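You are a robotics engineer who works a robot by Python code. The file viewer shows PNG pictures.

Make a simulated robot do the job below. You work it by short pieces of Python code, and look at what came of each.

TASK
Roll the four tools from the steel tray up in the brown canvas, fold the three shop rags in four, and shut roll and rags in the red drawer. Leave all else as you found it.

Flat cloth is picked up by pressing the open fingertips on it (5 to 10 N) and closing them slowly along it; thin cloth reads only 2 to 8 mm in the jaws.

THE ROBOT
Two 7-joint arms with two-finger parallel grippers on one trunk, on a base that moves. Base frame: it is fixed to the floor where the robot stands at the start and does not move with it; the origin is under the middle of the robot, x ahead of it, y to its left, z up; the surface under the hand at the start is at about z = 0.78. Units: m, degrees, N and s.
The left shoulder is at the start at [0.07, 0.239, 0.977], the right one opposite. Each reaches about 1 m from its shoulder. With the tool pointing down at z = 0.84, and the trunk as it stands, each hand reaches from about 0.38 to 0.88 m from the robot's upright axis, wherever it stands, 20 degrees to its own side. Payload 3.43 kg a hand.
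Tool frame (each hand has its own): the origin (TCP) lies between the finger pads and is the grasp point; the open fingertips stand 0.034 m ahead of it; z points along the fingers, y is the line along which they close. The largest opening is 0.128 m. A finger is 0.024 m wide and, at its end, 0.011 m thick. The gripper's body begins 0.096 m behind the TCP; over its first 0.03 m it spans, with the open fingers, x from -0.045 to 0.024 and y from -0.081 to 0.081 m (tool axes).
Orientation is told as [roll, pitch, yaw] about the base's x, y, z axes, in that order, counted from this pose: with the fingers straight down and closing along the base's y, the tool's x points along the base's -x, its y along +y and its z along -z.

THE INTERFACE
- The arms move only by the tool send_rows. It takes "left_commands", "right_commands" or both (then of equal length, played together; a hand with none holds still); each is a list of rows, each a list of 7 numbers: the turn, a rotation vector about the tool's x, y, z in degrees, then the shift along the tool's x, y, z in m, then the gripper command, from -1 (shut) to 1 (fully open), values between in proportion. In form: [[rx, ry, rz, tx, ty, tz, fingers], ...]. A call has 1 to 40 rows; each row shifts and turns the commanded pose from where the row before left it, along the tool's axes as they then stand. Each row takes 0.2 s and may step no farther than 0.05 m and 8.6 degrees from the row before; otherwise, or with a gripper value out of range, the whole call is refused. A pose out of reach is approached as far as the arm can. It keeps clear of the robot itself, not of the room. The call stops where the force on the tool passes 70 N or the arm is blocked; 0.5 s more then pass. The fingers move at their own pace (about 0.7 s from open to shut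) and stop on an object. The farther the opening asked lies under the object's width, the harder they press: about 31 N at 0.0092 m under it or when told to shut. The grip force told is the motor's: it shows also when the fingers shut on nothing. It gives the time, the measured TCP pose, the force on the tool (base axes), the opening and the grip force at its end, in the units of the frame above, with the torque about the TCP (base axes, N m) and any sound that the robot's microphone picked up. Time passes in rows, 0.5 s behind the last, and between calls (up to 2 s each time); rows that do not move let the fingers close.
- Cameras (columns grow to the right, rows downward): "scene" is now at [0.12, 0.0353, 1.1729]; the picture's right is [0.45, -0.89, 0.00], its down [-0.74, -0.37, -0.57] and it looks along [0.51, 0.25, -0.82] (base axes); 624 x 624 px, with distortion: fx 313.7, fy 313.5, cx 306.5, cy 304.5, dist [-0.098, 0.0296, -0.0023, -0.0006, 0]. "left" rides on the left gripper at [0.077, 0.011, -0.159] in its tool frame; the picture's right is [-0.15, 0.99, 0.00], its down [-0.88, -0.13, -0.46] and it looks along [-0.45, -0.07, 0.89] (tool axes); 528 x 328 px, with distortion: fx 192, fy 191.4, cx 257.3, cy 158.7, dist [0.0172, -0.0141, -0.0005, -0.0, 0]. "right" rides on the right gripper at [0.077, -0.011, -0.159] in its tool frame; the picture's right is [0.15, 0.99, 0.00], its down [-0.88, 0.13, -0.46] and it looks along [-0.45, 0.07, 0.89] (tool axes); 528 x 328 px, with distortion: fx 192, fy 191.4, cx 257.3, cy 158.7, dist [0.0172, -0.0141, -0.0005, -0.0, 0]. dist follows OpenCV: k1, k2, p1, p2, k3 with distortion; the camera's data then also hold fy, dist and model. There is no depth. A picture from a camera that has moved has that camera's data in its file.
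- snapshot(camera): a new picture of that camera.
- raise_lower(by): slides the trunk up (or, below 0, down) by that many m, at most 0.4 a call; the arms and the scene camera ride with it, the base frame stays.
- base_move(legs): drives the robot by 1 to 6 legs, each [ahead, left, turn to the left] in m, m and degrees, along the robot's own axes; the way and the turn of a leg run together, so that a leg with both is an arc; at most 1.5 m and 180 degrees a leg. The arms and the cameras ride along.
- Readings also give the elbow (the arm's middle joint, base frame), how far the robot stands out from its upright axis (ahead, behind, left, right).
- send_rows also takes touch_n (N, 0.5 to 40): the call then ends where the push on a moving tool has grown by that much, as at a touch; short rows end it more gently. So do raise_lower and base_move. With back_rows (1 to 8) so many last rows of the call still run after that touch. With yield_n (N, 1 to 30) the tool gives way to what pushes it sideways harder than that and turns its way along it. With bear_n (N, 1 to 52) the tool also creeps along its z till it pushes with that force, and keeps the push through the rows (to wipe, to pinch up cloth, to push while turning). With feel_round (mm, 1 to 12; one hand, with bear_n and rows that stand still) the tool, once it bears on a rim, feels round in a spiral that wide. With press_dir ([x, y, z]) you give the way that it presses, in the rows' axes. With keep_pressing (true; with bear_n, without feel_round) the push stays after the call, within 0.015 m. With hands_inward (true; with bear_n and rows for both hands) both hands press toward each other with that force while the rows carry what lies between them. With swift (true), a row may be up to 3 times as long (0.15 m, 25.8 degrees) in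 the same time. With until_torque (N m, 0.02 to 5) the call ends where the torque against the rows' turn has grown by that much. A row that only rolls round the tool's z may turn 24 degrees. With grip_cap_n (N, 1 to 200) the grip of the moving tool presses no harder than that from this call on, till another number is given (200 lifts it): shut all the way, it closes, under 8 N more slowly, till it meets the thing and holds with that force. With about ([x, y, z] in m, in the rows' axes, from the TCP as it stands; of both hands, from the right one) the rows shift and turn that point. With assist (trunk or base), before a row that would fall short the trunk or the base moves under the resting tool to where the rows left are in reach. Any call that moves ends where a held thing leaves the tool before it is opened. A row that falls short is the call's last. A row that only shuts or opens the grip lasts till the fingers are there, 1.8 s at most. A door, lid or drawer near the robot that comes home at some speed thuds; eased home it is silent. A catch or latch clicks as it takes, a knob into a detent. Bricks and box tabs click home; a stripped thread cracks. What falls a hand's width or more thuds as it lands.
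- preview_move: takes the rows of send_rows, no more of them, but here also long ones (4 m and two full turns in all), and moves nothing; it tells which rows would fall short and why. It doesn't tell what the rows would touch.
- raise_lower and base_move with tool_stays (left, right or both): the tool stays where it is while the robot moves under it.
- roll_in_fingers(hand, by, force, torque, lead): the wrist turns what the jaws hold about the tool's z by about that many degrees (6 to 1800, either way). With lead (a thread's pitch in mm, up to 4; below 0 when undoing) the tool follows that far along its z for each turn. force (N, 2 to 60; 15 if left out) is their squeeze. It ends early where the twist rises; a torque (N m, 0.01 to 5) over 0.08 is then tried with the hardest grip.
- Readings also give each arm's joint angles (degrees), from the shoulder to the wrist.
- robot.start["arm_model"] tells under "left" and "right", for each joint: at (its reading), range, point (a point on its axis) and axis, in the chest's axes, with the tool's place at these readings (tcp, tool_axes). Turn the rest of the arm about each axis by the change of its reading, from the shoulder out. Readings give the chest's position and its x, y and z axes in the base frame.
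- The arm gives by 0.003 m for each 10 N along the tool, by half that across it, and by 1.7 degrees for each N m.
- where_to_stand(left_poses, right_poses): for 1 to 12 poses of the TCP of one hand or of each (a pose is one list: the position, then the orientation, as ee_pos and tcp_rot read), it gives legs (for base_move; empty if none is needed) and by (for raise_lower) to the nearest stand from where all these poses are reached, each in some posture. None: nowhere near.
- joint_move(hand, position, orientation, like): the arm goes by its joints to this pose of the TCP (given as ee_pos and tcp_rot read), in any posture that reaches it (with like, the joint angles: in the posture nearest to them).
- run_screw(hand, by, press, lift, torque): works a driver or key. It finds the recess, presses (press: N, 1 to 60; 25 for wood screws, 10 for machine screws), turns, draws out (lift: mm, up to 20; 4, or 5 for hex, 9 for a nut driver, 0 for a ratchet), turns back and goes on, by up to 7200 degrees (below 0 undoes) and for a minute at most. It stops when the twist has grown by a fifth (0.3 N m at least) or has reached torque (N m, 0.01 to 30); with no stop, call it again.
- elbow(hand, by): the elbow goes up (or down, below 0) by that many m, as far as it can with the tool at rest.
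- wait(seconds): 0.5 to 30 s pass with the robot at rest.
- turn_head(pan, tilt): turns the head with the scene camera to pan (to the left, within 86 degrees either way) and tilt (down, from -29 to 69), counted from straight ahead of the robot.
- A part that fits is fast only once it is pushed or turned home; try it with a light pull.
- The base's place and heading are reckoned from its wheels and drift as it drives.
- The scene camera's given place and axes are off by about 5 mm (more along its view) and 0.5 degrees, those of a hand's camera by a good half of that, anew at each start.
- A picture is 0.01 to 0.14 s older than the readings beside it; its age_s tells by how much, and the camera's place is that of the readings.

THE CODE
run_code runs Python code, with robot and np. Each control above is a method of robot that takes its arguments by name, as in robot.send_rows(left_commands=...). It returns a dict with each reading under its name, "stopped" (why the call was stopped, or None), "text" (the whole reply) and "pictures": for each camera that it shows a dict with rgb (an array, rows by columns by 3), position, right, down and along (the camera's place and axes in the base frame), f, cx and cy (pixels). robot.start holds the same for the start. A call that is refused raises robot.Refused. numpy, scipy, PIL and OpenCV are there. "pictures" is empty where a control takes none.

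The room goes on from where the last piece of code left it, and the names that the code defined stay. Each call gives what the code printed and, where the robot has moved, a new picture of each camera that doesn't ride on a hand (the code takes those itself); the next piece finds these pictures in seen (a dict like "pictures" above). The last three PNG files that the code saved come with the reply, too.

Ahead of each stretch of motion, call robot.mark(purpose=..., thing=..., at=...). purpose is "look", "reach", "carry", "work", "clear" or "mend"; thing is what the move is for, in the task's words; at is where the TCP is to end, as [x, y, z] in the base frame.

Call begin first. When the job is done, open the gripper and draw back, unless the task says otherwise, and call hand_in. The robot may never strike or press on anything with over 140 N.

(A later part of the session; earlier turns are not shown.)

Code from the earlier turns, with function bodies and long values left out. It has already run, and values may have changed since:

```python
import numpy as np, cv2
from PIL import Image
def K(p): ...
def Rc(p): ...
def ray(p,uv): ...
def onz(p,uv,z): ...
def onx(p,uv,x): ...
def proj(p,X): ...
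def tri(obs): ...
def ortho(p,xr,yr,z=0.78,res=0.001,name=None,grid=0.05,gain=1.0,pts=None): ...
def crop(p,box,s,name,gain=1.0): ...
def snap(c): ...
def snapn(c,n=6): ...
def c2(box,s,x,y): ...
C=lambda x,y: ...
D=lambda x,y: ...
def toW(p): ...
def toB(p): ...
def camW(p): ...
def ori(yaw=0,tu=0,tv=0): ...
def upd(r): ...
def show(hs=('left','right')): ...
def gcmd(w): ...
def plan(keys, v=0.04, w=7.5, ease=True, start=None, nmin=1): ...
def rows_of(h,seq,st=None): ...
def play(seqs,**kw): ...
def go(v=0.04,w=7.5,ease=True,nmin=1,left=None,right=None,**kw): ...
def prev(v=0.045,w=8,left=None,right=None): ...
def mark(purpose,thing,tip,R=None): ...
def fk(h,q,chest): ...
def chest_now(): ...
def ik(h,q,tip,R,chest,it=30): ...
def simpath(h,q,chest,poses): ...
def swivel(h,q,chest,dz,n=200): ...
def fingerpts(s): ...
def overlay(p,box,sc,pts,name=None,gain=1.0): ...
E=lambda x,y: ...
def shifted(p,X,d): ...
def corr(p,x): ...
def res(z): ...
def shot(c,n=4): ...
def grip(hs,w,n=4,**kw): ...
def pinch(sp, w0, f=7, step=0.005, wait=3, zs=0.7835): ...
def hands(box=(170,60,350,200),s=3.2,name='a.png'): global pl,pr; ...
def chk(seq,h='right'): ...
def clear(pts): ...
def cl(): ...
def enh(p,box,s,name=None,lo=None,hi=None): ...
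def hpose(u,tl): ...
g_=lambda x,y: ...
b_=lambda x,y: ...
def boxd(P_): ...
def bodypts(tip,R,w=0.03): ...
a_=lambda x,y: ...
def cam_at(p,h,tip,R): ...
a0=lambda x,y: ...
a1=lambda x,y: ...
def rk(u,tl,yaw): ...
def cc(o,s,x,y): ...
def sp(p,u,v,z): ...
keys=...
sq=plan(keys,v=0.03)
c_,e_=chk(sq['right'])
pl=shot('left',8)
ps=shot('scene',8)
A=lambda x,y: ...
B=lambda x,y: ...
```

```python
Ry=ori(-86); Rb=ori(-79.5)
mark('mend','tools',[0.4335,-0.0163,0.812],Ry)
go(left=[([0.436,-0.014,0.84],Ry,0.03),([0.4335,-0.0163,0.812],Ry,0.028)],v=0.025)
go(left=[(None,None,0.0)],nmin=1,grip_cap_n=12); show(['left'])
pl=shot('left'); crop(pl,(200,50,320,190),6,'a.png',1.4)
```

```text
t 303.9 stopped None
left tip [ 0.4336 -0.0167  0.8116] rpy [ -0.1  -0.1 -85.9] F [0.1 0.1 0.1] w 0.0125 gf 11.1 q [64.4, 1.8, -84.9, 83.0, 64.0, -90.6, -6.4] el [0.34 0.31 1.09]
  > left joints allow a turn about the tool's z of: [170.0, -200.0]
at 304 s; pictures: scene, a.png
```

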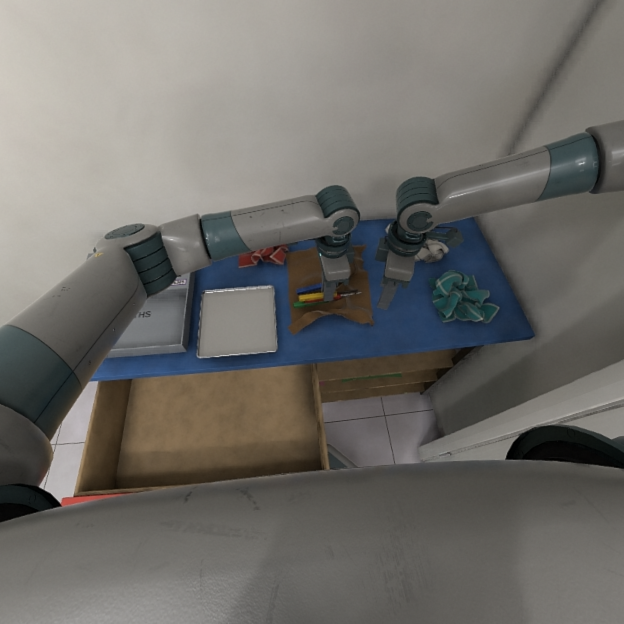

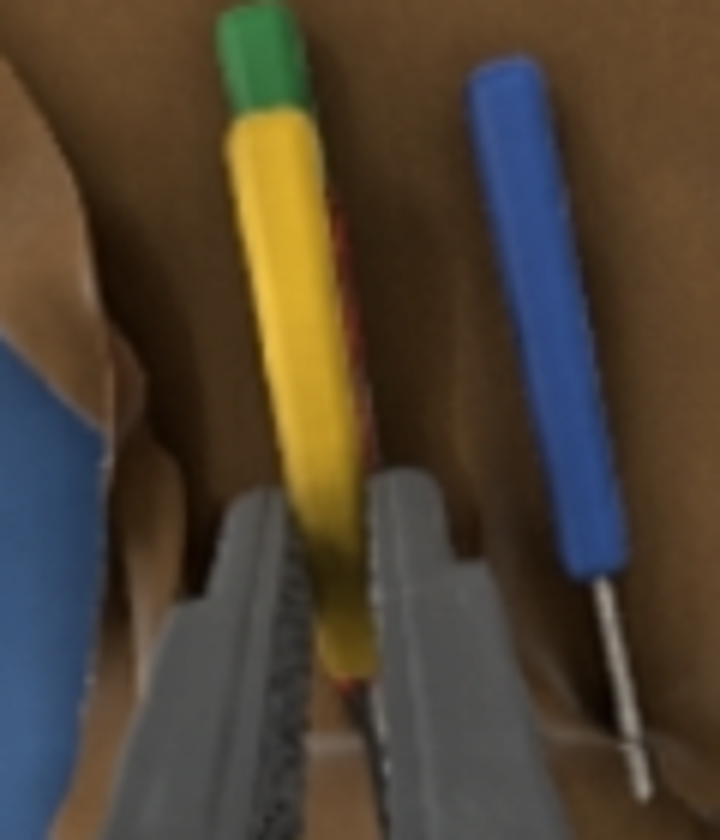

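```python
mark('mend','tools',[0.479,-0.0125,0.801],Rb)
go(left=[([0.438,-0.016,0.824],Ry,0),([0.472,-0.013,0.822],ori(-80.5),0),([0.479,-0.0125,0.810],Rb,0),([0.479,-0.0125,0.8015],Rb,0)],v=0.018); show(['left'])
go(left=[(None,None,0.024)],nmin=1)
go(left=[([0.477,-0.014,0.826],Rb,0.026),([0.444,-0.028,0.828],ori(-86),0.026)],v=0.025); show(['left'])
pl=shot('left',6); ps=shot('scene',6)
crop(pl,(200,30,330,190),6,'a.png',1.4)
crop(ps,(285,272,370,317),13,'b.png',1.5)
```

```text
t 305.6 stopped None
left tip [ 0.4786 -0.0121  0.8016] rpy [  0.1   0.1 -79.8] F [-0.1 -0.1  0.1] w 0.0122 gf 11.0 q [64.6, 0.1, -83.3, 73.4, 63.6, -88.6, -8.1] el [0.34 0.3  1.1 ]
  > left joints allow a turn about the tool's z of: [160.0, -200.0]
t 307.4 stopped None
left tip [ 0.4447 -0.0275  0.8283] rpy [  0.1  -0.1 -86. ] F [ 0.  -0.3  0.3] w 0.0243 gf 0.1 q [65.5, 0.1, -83.4, 80.7, 64.5, -91.9, -7.7] el [0.34 0.3  1.1 ]
  > left joints allow a turn about the tool's z of: [160.0, -200.0]
at 307 s; pictures: scene, a.png, b.png
```

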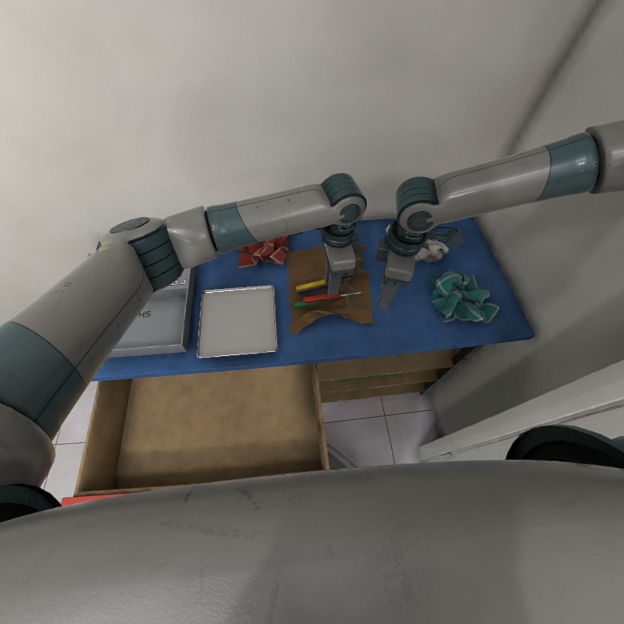

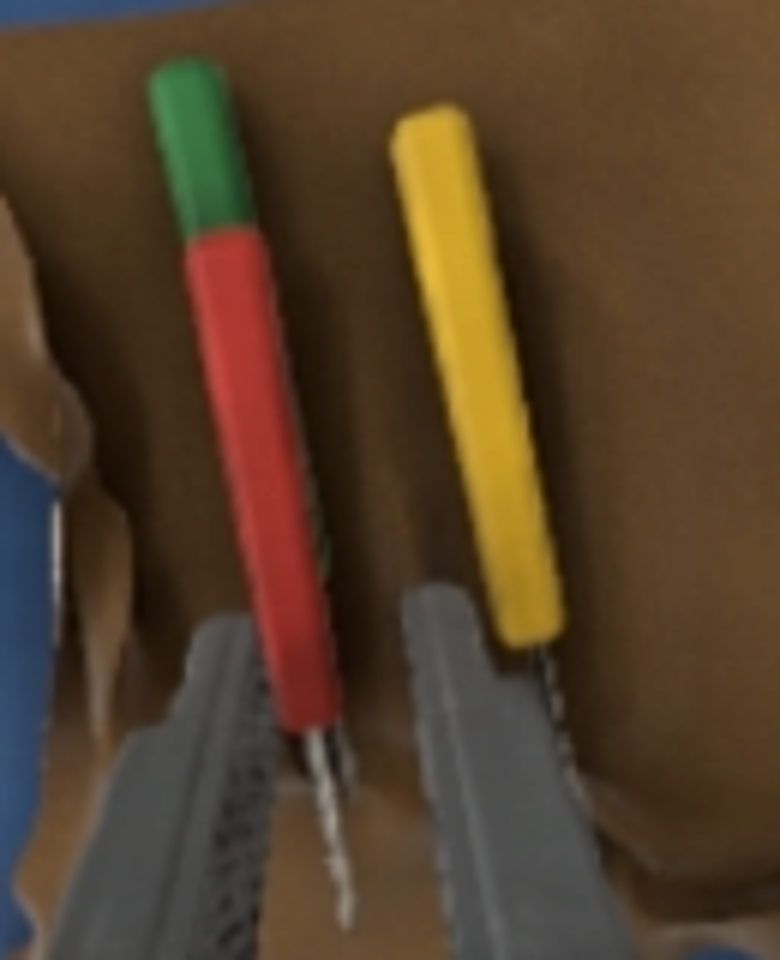

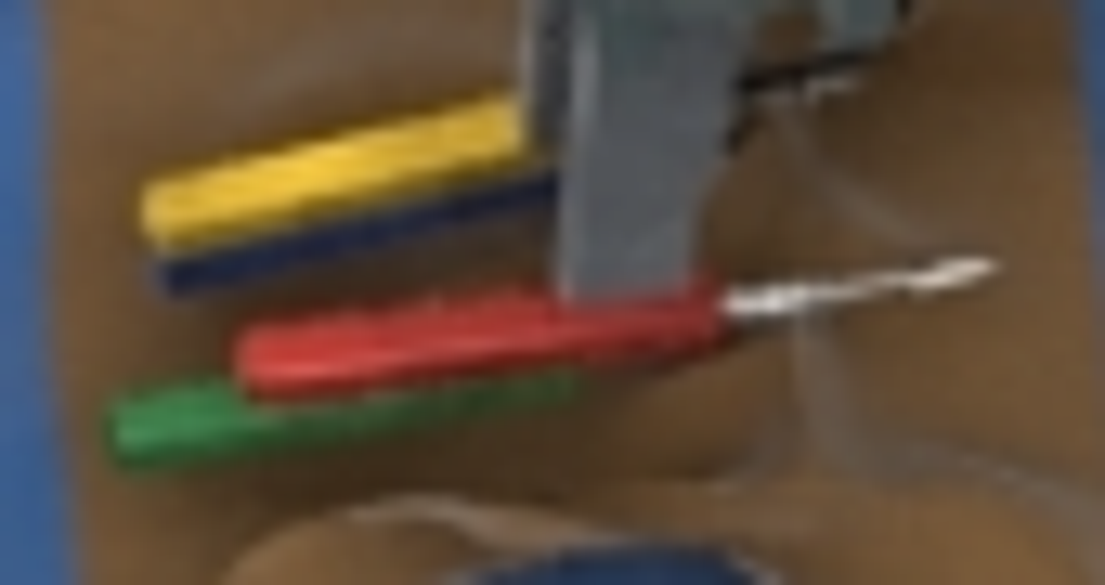

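```python
Rr=ori(-85.5)
mark('mend','tools',[0.4352,-0.003,0.80],Rr)
go(left=[([0.4375,-0.030,0.812],Rr,0.026),([0.4372,-0.030,0.7995],Rr,0.026)],v=0.02)
go(left=[(None,None,0.0)]); show(['left'])
go(left=[([0.4368,-0.025,0.8035],Rr,0),([0.4355,-0.008,0.8035],Rr,0),([0.435,-0.003,0.7998],Rr,0)],v=0.014)
go(left=[(None,None,0.024)])
go(left=[([0.435,-0.003,0.7865],Rr,0.024)],v=0.012)
go(left=[(None,None,0.0)]); show(['left'])
pl=shot('left',6); ps=shot('scene',6)
crop(pl,(200,30,330,190),6,'a.png',1.4)
crop(ps,(285,272,370,317),13,'b.png',1.5)
```

```text
t 310.1 stopped None
left tip [ 0.4367 -0.0293  0.7993] rpy [ -0.2   0.2 -85.6] F [ 0.3 -0.4 -0.2] w 0.0133 gf 9.0 q [63.6, -0.4, -85.4, 79.1, 63.2, -89.4, -7.4] el [0.34 0.29 1.09]
  > left joints allow a turn about the tool's z of: [170.0, -200.0]
t 315.3 stopped None
left tip [ 0.4353 -0.0034  0.7865] rpy [  0.   -0.2 -85.5] F [ 0.1 -0.5  0.5] w 0.0133 gf 9.2 q [62.3, 3.3, -85.5, 82.4, 62.1, -88.5, -7.5] el [0.33 0.32 1.08]
  > left joints allow a turn about the tool's z of: [170.0, -210.0]
at 316 s; pictures: scene, a.png, b.png
```

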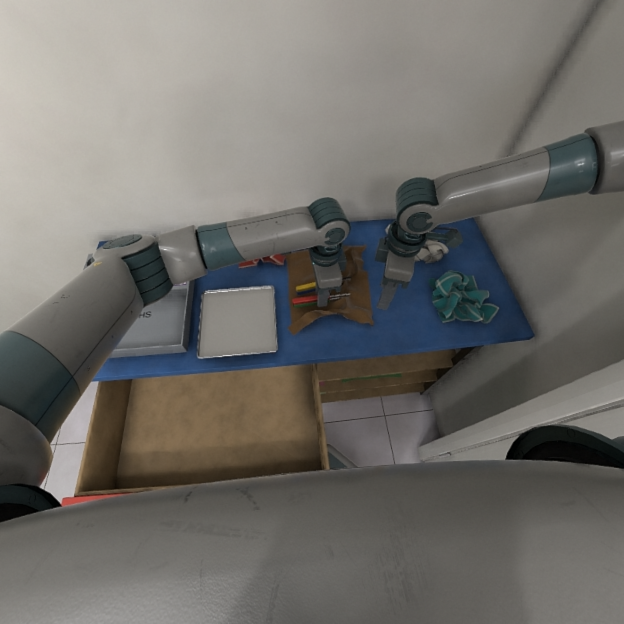

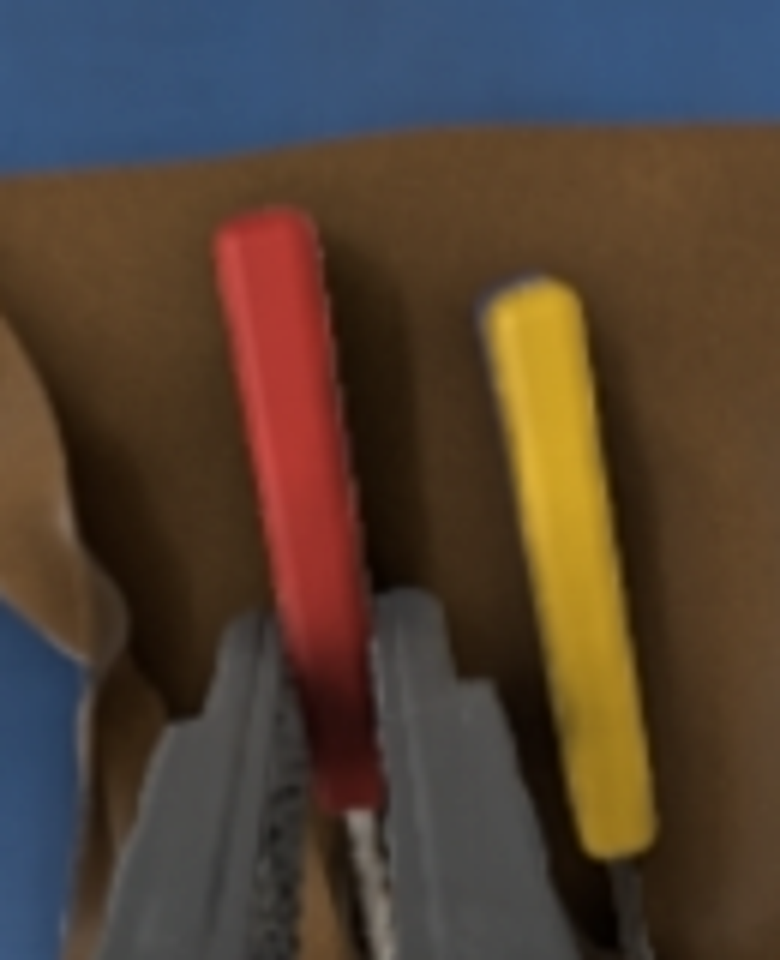

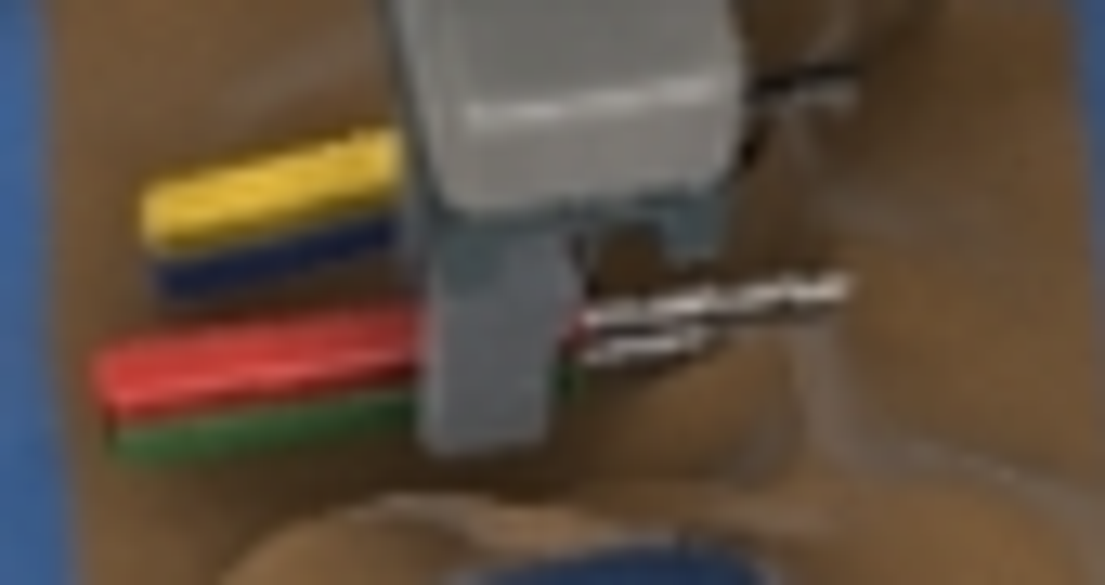

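```python
mark('mend','tools',[0.428,-0.031,0.787],ori(-90))
go(left=[([0.434,-0.001,0.804],ori(-87),0)],v=0.012); show(['left'])
pl=shot('left',6); ps=shot('scene',6); pr=shot('right',6)
crop(pr,(190,110,330,230),7,'a.png',1.5)
crop(ps,(285,262,385,327),11,'b.png',1.5)
```

```text
t 316.6 stopped None
left tip [ 0.4337 -0.0013  0.8039] rpy [ -0.1   0.  -87. ] F [-0.2 -0.2 -0.4] w 0.0133 gf 11.9 q [63.5, 3.6, -84.9, 84.3, 63.2, -90.3, -8.0] el [0.34 0.33 1.09]
  > left joints allow a turn about the tool's z of: [170.0, -200.0]
at 317 s; pictures: scene, a.png, b.png
```

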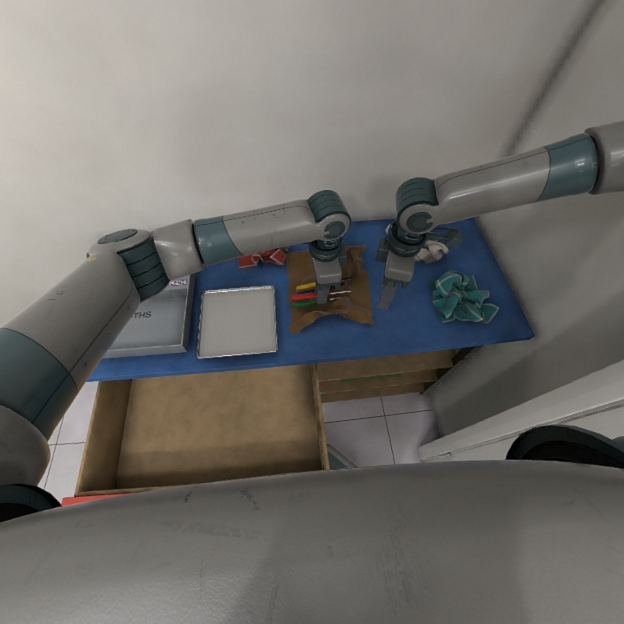

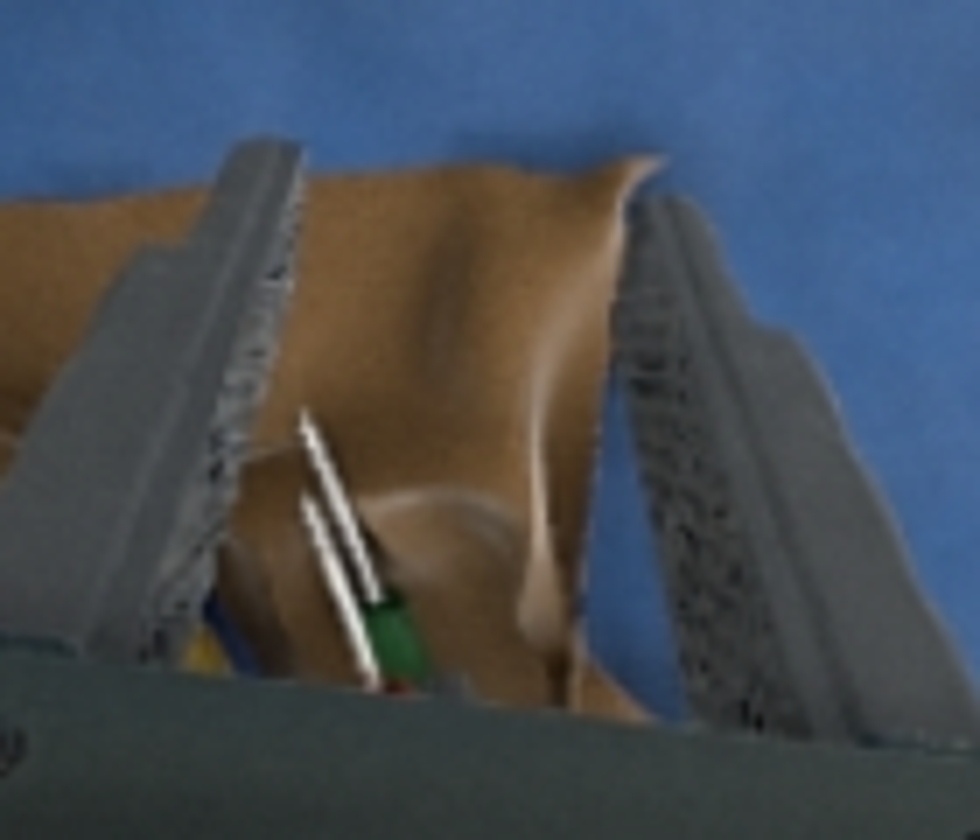

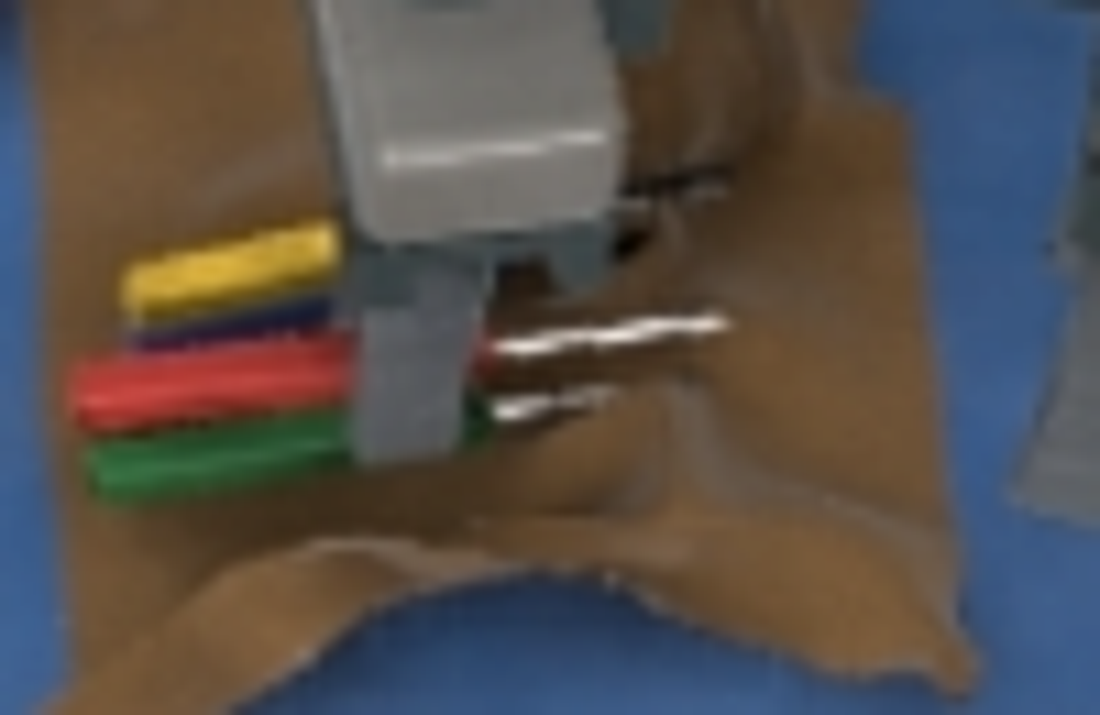

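```python
R=ori(-90)
mark('mend','tools',[0.413,-0.031,0.784],R)
go(left=[([0.42,-0.02,0.808],ori(-89),0),([0.413,-0.031,0.80],R,0),([0.413,-0.031,0.7835],R,0)],v=0.014); show(['left'])
go(left=[(None,None,0.0175)],nmin=2)
Rg=ori(-84.5)
go(left=[([0.413,-0.031,0.812],R,0.02),([0.433,-0.004,0.815],Rg,0.026)],v=0.022); show(['left'])
pl=shot('left',6); ps=shot('scene',6)
crop(pl,(180,30,330,200),6,'a.png',1.4)
crop(ps,(285,272,385,327),11,'b.png',1.5)
```

```text
t 318.2 stopped None
left tip [ 0.4136 -0.0311  0.7842] rpy [  0.2   0.1 -90. ] F [-0.6  0.3  1.5] w 0.0133 gf 11.9 q [61.8, 0.1, -86.8, 82.5, 61.2, -89.2, -8.6] el [0.33 0.3  1.08]
  > left joints allow a turn about the tool's z of: [170.0, -210.0]
t 320.8 stopped None
left tip [ 0.4329 -0.0043  0.8147] rpy [ -0.1  -0.2 -84.5] F [-0.2 -0.3 -0.5] w 0.0258 gf 0.0 q [64.3, 3.6, -84.4, 85.2, 64.0, -91.1, -4.7] el [0.34 0.32 1.09]
  > left joints allow a turn about the tool's z of: [170.0, -200.0]
at 321 s; pictures: scene, a.png, b.png
```

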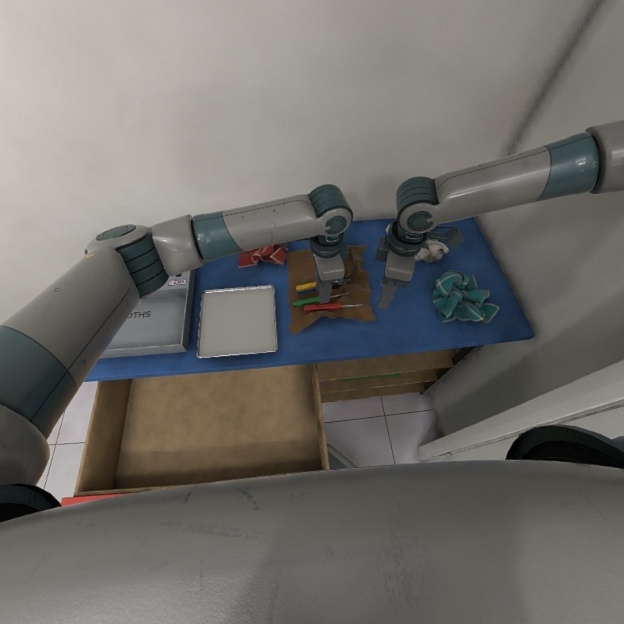

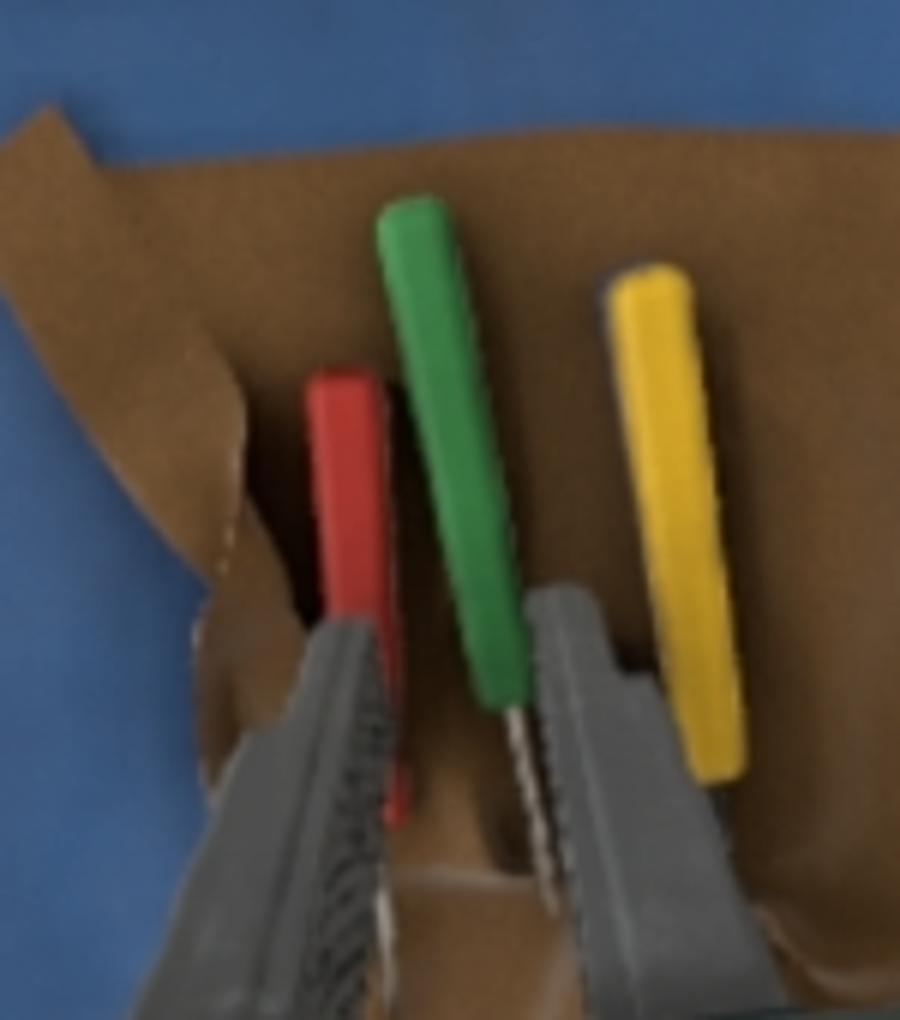

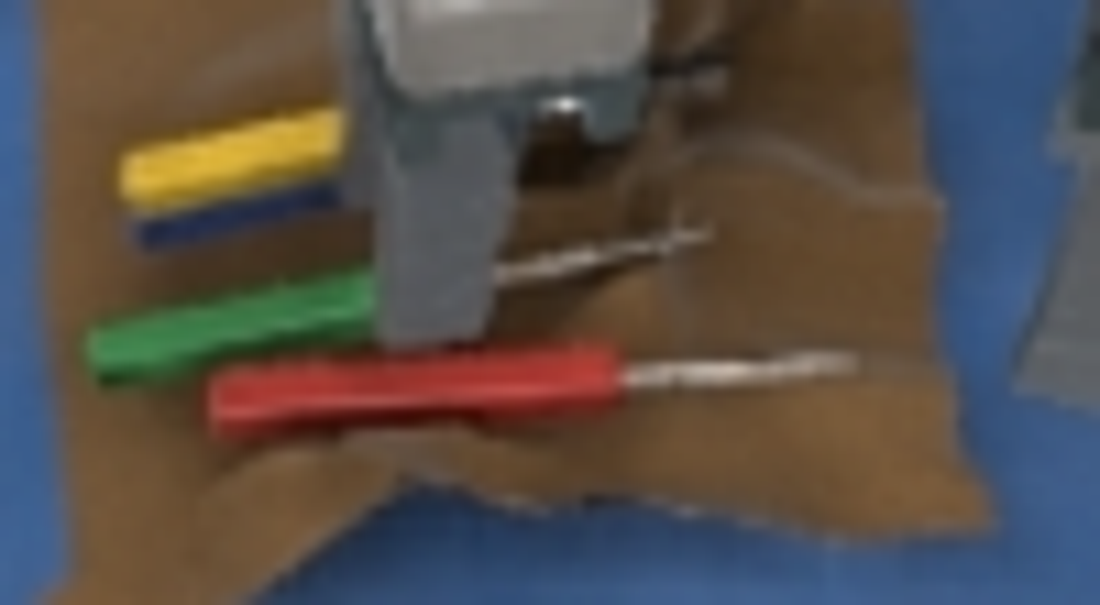

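```python
A=lambda x,y:(pl,c2((180,30),6,x,y)); B=lambda x,y:(ps,c2((285,272),11,x,y))
P={}
for nm,a,b in [('ge',A(412,205),B(90,352)),('gn',A(510,708),B(492,275)),('re',A(343,375),B(212,400)),('rn',A(380,825),B(620,377)),('ye',A(648,272),B(123,182))]:
    X,e=tri([a,b]); P[nm]=X; print(nm,X.round(4),e)
print(onz(pl,A(718,778)[1],0.803))
```

```text
ge [0.4283 0.0685 0.7883] [array([-0., -0.]), array([ 0., -0.])]
gn [ 0.4417 -0.0263  0.7861] [array([0.2, 0.3]), array([-0.1,  0.1])]
re [0.4138 0.0417 0.7869] [array([0., 0.]), array([-0.,  0.])]
rn [ 0.412  -0.0526  0.7856] [array([-0.1, -0.1]), array([ 0., -0.])]
ye [0.4663 0.0573 0.8008] [array([-0. , -0.4]), array([ 0.1, -0. ])]
[ 0.4817 -0.0357  0.803 ]
at 321 s; pictures: none, as the robot has not moved
```

```python
Rg=ori(-82); R=ori(-91)
mark('mend','tools',[0.4126,-0.0355,0.8005],R)
go(left=[([0.442,-0.008,0.803],Rg,0.022),([0.442,-0.008,0.7865],Rg,0.022)],v=0.014); show(['left'])
go(left=[([0.4395,-0.0083,0.7865],Rg,0.0)],nmin=2); go(left=[(None,None,0.0)],nmin=2); show(['left'])
go(left=[([0.438,-0.009,0.812],Rg,0),([0.417,-0.031,0.816],ori(-90),0),([0.4126,-0.0355,0.808],R,0),([0.4126,-0.0355,0.8005],R,0)],v=0.018); show(['left'])
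go(left=[(None,None,0.022)])
Rb=ori(-80)
go(left=[([0.414,-0.034,0.826],R,0.024),([0.47,-0.016,0.828],Rb,0.026)],v=0.025); show(['left'])
pl=shot('left',6); ps=shot('scene',6)
crop(pl,(150,30,330,200),6,'a.png',1.4)
crop(ps,(285,272,385,327),11,'b.png',1.5)
```

```text
t 322.1 stopped None
left tip [ 0.442  -0.0078  0.7926] rpy [ -0.2   0.  -82. ] F [-0.2  1.6 14.6] w 0.022 gf 0.0 q [62.9, 2.2, -84.8, 80.4, 62.7, -89.2, -5.2] el [0.33 0.31 1.08]
  > left joints allow a turn about the tool's z of: [170.0, -200.0]
t 323.6 stopped None
left tip [ 0.4398 -0.0085  0.7835] rpy [  0.5  -0.2 -82.1] F [ 0.5 -0.7  7.6] w 0.0125 gf 10.6 q [62.2, 2.4, -85.4, 80.9, 61.4, -88.4, -4.7] el [0.33 0.32 1.08]
  > left joints allow a turn about the tool's z of: [170.0, -200.0]
t 325.8 stopped None
left tip [ 0.4122 -0.0351  0.7972] rpy [ -0.2   0.2 -90.9] F [ 0.3 -0.4  0.7] w 0.0122 gf 11.3 q [62.9, -0.4, -86.3, 83.0, 62.6, -90.3, -8.9] el [0.33 0.29 1.08]
  > left joints allow a turn about the tool's z of: [170.0, -210.0]
t 327.9 stopped None
left tip [ 0.4688 -0.0159  0.8283] rpy [ -0.1   0.  -80. ] F [-0.2 -0.1  0.2] w 0.0255 gf 0.0 q [66.1, 0.6, -82.6, 77.0, 65.0, -91.1, -5.7] el [0.35 0.3  1.11]
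  > left joints allow a turn about the tool's z of: [170.0, -200.0]
at 328 s; pictures: scene, a.png, b.png
```

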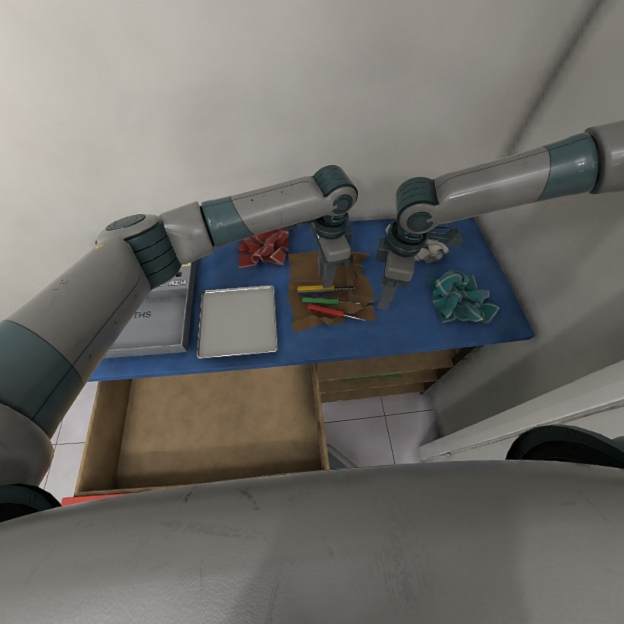

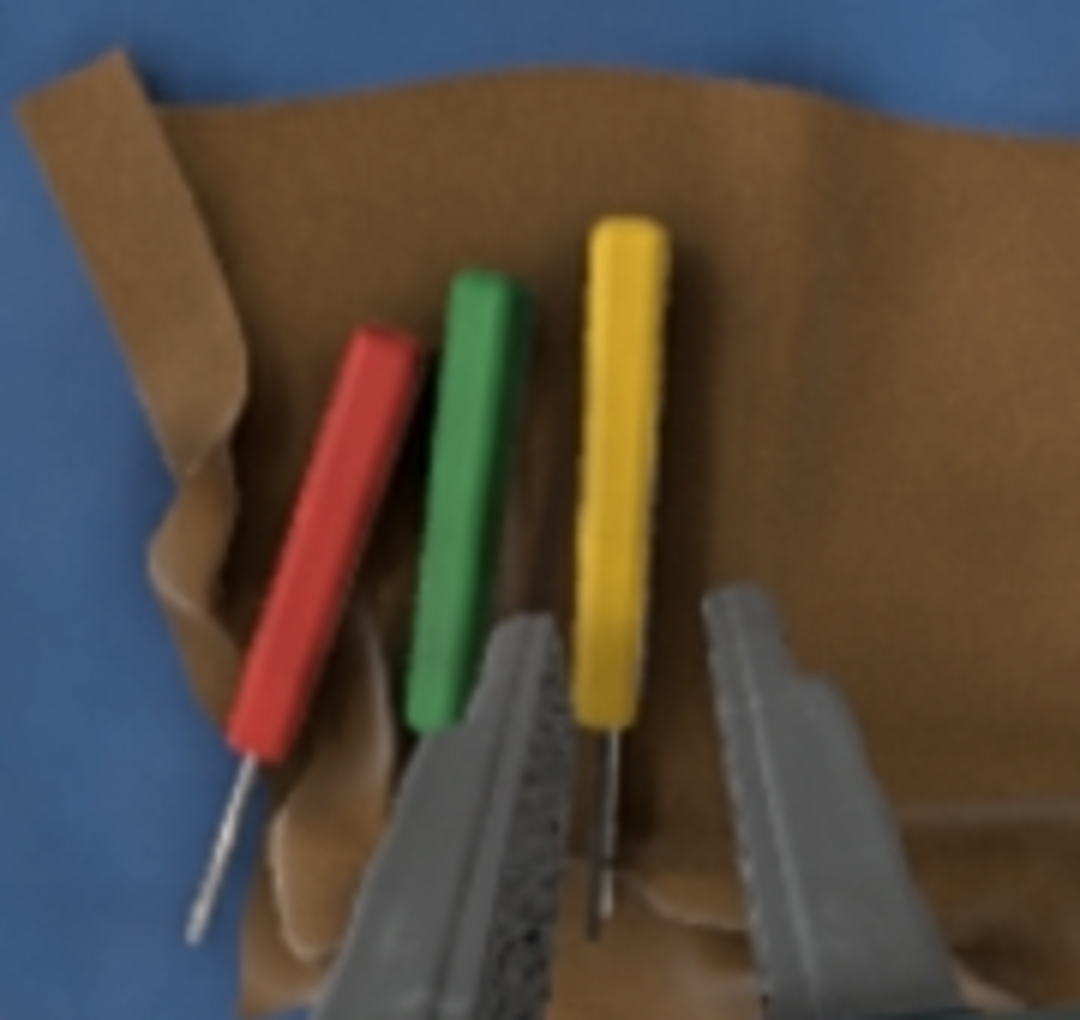

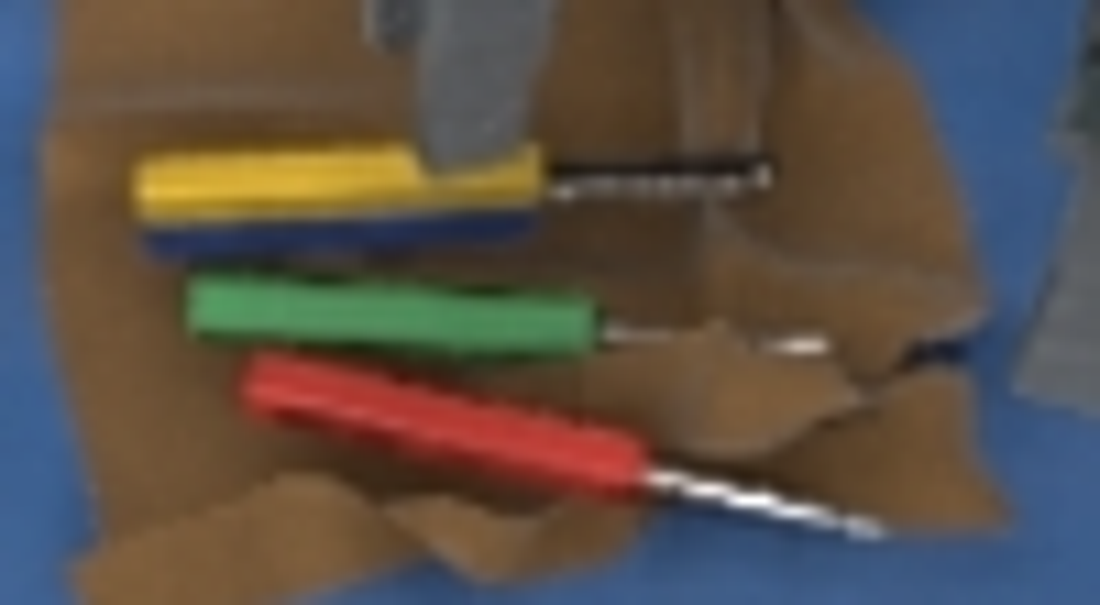

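```python
pr=shot('right',6); ps=shot('scene',10)
ims=[ortho(p,(0.32,0.64),(-0.18,0.11),z=0.787,res=0.0004,grid=0.02,gain=1.6) for p in (ps,pl,pr)]
Image.fromarray(np.hstack(ims)).save('a.png')
crop(pr,(170,110,330,230),7,'b.png',1.5)
```

```text
at 328 s; pictures: b.png
```

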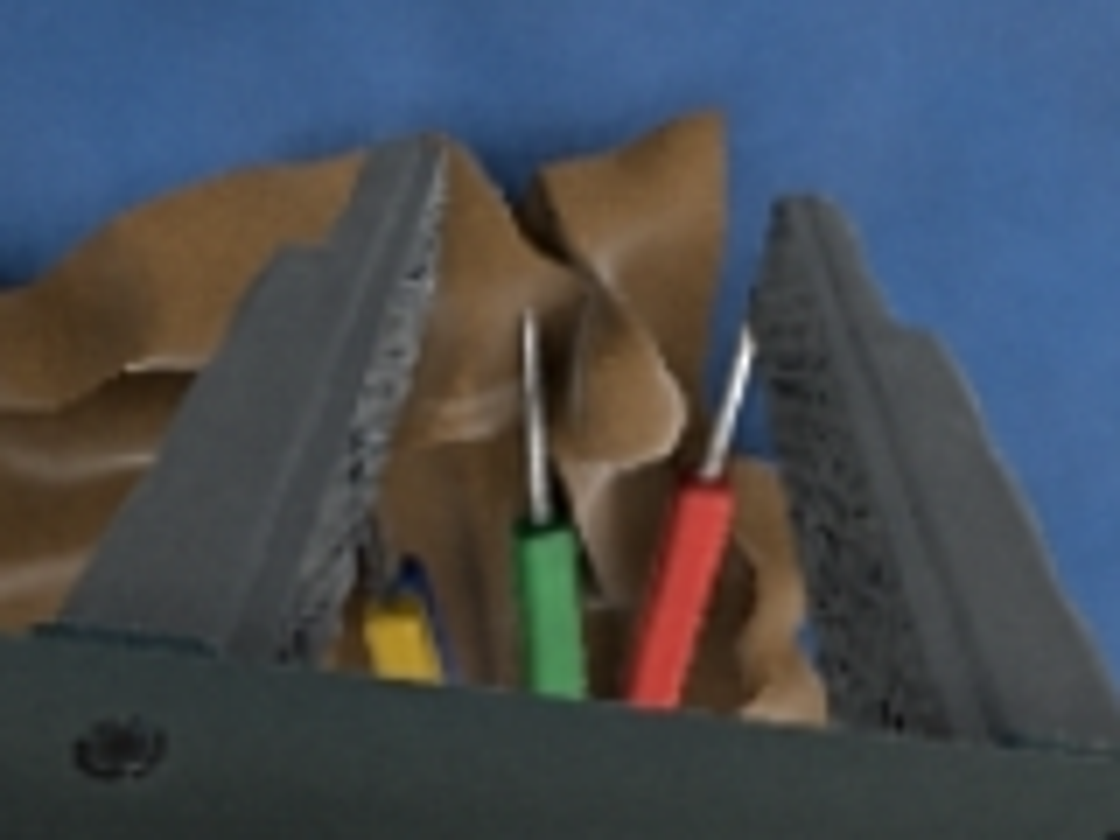

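View /tmp/a.png

```text
The path /tmp/a.png does not exist. Please provide a valid path.
```

```python
Image.fromarray(ims[0]).save('a.png'); Image.fromarray(np.hstack(ims[1:])).save('b.png')
```

```text
at 328 s; pictures: a.png, b.png
```

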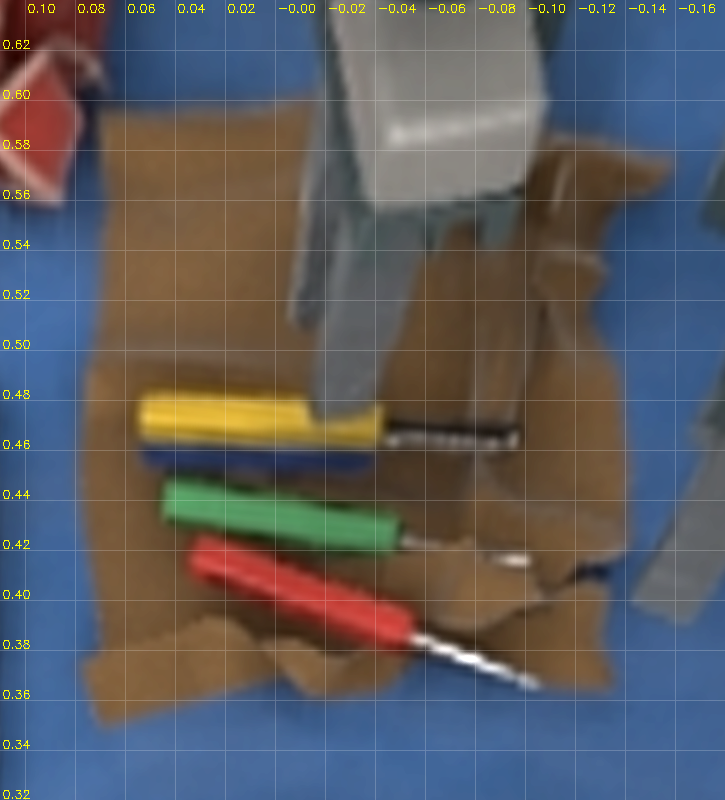

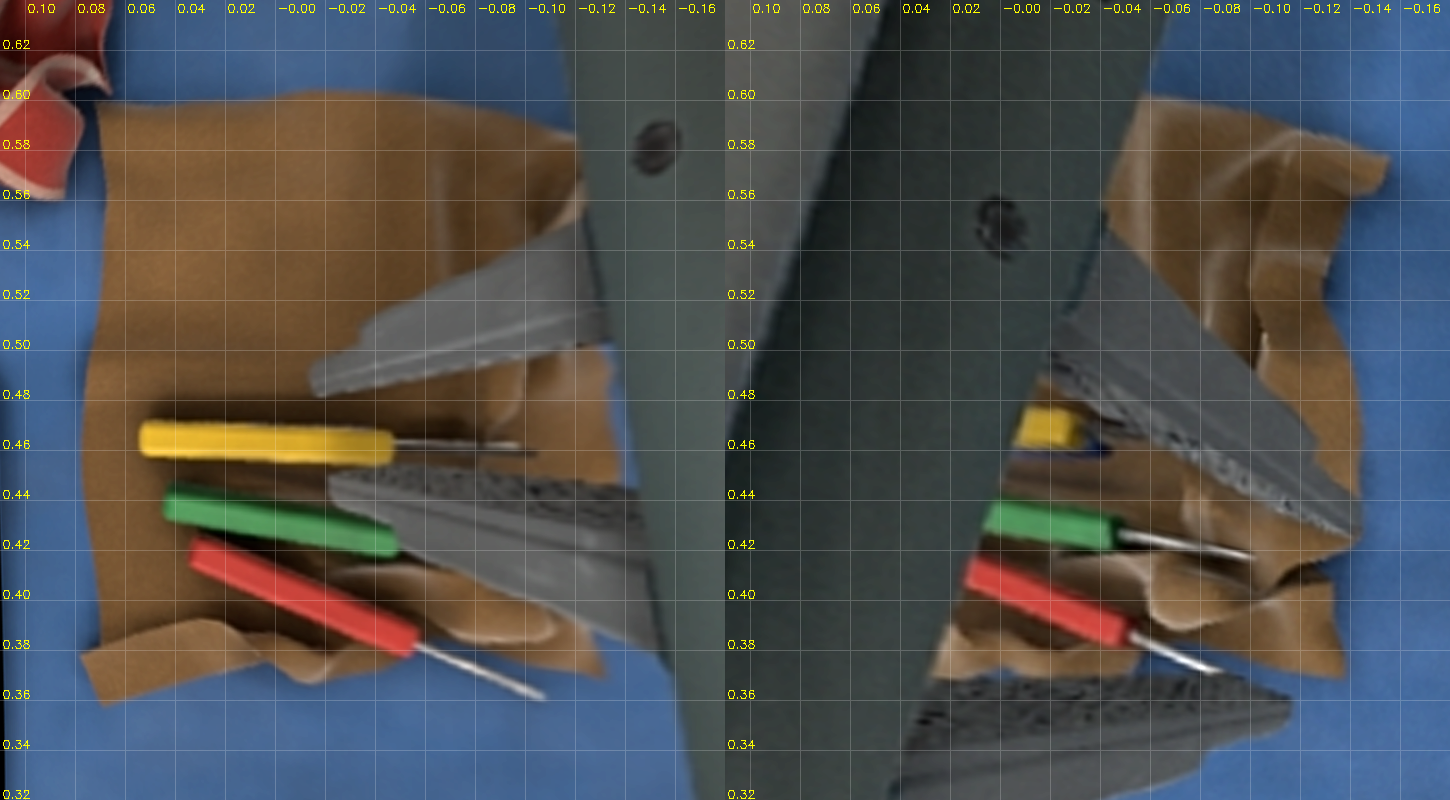

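```python
pl=shot('left',8)
A=lambda x,y:(pl,c2((150,30),6,x,y)); B=lambda x,y:(ps,c2((285,272),11,x,y))
P={}
for nm,a,b in [('ye',A(630,222),B(137,190)),('yn',A(603,725),B(542,178)),('ge',A(490,280),B(190,308)),('gn',A(437,733),B(595,330)),('re',A(388,335),B(250,382)),('rn',A(252,755),B(643,472))]:
    X,e=tri([a,b]); P[nm]=X; print(nm,X.round(4),e)
```

```text
ye [0.4651 0.0543 0.7997] [array([ 0. , -0.1]), array([ 0., -0.])]
yn [ 0.461  -0.0409  0.7982] [array([-0.1, -0.4]), array([ 0.2, -0.1])]
ge [0.4393 0.044  0.7874] [array([-0. , -0.4]), array([ 0.2, -0. ])]
gn [ 0.4242 -0.0486  0.7882] [array([-0.1, -0.2]), array([ 0.1, -0.1])]
re [0.4194 0.0328 0.7851] [array([0. , 0.4]), array([-0.2,  0. ])]
rn [ 0.384  -0.0533  0.7915] [array([-0.1, -0.3]), array([ 0.1, -0.1])]
at 328 s; pictures: none, as the robot has not moved
```

```python
Rb=ori(-92.5)
mark('mend','tools',[0.462,-0.033,0.788],ori(-90))
go(left=[([0.462,-0.016,0.814],Rb,0.022)],v=0.02)
r=go(left=[([0.462,-0.016,0.7875],Rb,0.022)],v=0.01,ease=False,touch_n=4); show(['left'])
if not r['stopped']:
    go(left=[(None,None,0.0)],grip_cap_n=28); show(['left'])
    go(left=[([0.4625,-0.019,0.797],ori(-92),0)],v=0.01); show(['left'])
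ps=shot('scene',6); pr=shot('right',4)
crop(pr,(170,110,330,230),6,'a.png',1.5)
crop(ps,(285,272,385,327),11,'b.png',1.5)
```

```text
t 331.0 stopped None
left tip [ 0.4621 -0.0157  0.7872] rpy [ -0.1  -0.2 -92.4] F [ 0.1 -0.1  0.3] w 0.0224 gf 0.1 q [63.8, 0.5, -85.5, 75.2, 63.6, -86.9, -18.4] el [0.34 0.3  1.09]
  > left joints allow a turn about the tool's z of: [150.0, -220.0]
t 331.5 stopped None
left tip [ 0.4622 -0.0157  0.7872] rpy [ -0.1  -0.2 -92.4] F [-0.1 -0.1  0.4] w 0.0122 gf 31.3 q [63.9, 0.4, -85.5, 75.1, 63.6, -86.9, -18.5] el [0.34 0.3  1.09]
  > left joints allow a turn about the tool's z of: [150.0, -220.0]
t 332.7 stopped None
left tip [ 0.4622 -0.0189  0.797 ] rpy [  0.3  -0.1 -92.4] F [ 0.3 -0.1 -0.8] w 0.0122 gf 31.2 q [64.5, 0.3, -85.2, 76.0, 63.7, -87.7, -17.7] el [0.34 0.3  1.1 ]
  > left joints allow a turn about the tool's z of: [160.0, -210.0]
at 333 s; pictures: scene, a.png, b.png
```

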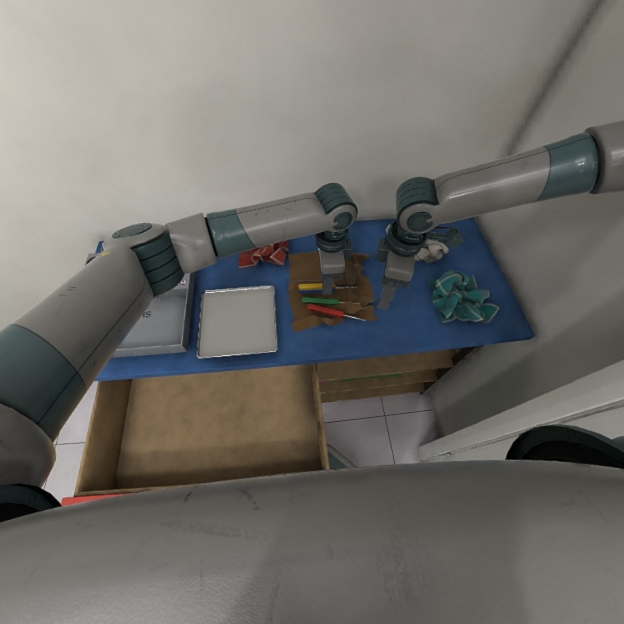

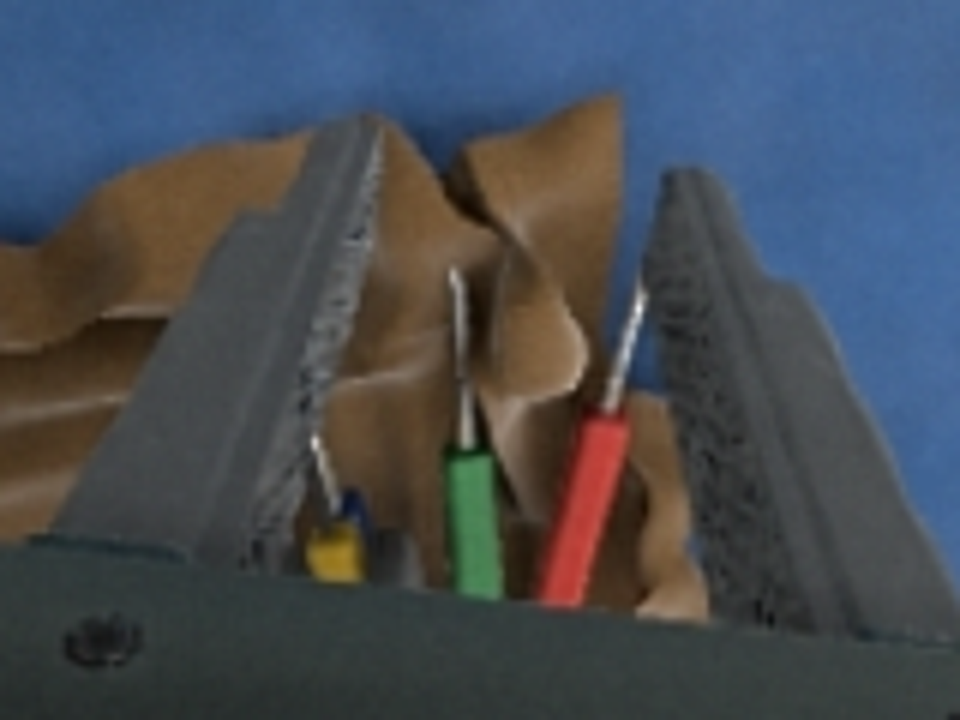

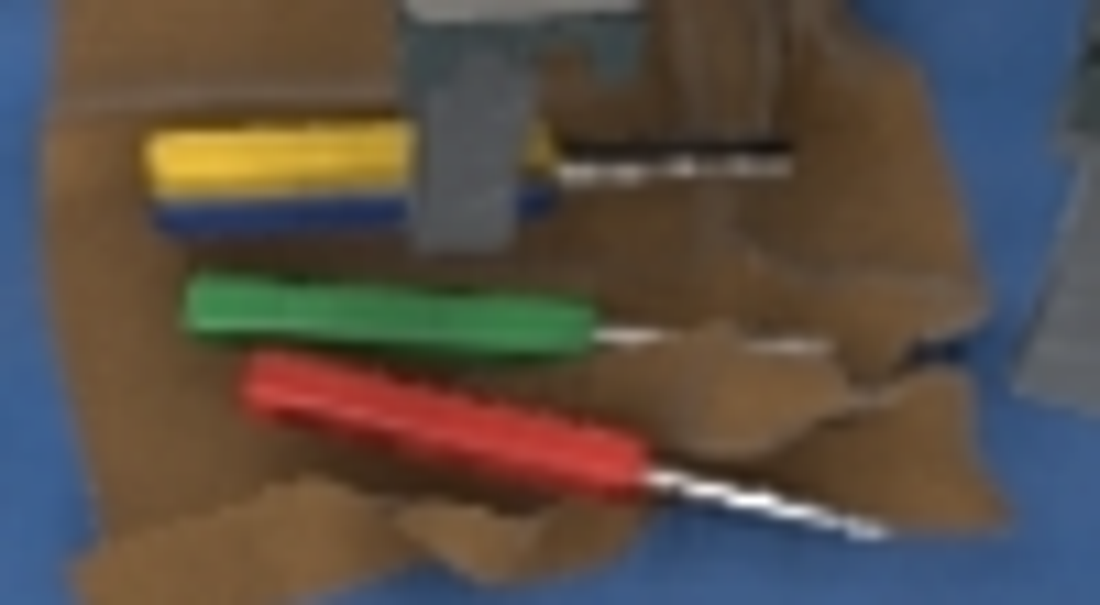

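```python
Rb=ori(-91.5)
go(left=[([0.4625,-0.031,0.796],Rb,0),([0.4625,-0.032,0.7875],Rb,0)],v=0.01); show(['left'])
go(left=[(None,None,0.021)])
Rr=ori(-112)
mark('mend','tools',[0.393,-0.0298,0.792],Rr)
go(left=[([0.461,-0.032,0.825],Rb,0.021),([0.41,-0.03,0.828],ori(-107),0.02),([0.393,-0.0298,0.812],Rr,0.02)],v=0.025); show(['left'])
pl=shot('left',6); ps=shot('scene',6)
crop(pl,(190,40,350,210),6,'a.png',1.4)
crop(ps,(285,272,385,327),11,'b.png',1.5)
```

```text
t 333.8 stopped None
left tip [ 0.4628 -0.0322  0.7884] rpy [  0.    0.  -91.3] F [ 0.1  0.2 -0.3] w 0.0122 gf 31.1 q [63.9, -1.9, -85.3, 72.5, 63.2, -87.1, -17.6] el [0.34 0.28 1.09]
  > left joints allow a turn about the tool's z of: [150.0, -210.0]
t 336.0 stopped None
left tip [ 0.393  -0.0301  0.8126] rpy [  -0.1    0.  -111.8] F [-0.1 -0.3 -0.2] w 0.0213 gf 0.0 q [65.1, 1.1, -88.7, 88.6, 64.9, -90.1, -24.9] el [0.34 0.31 1.1 ]
  > left joints allow a turn about the tool's z of: [150.0, -220.0]
at 336 s; pictures: scene, a.png, b.png
```

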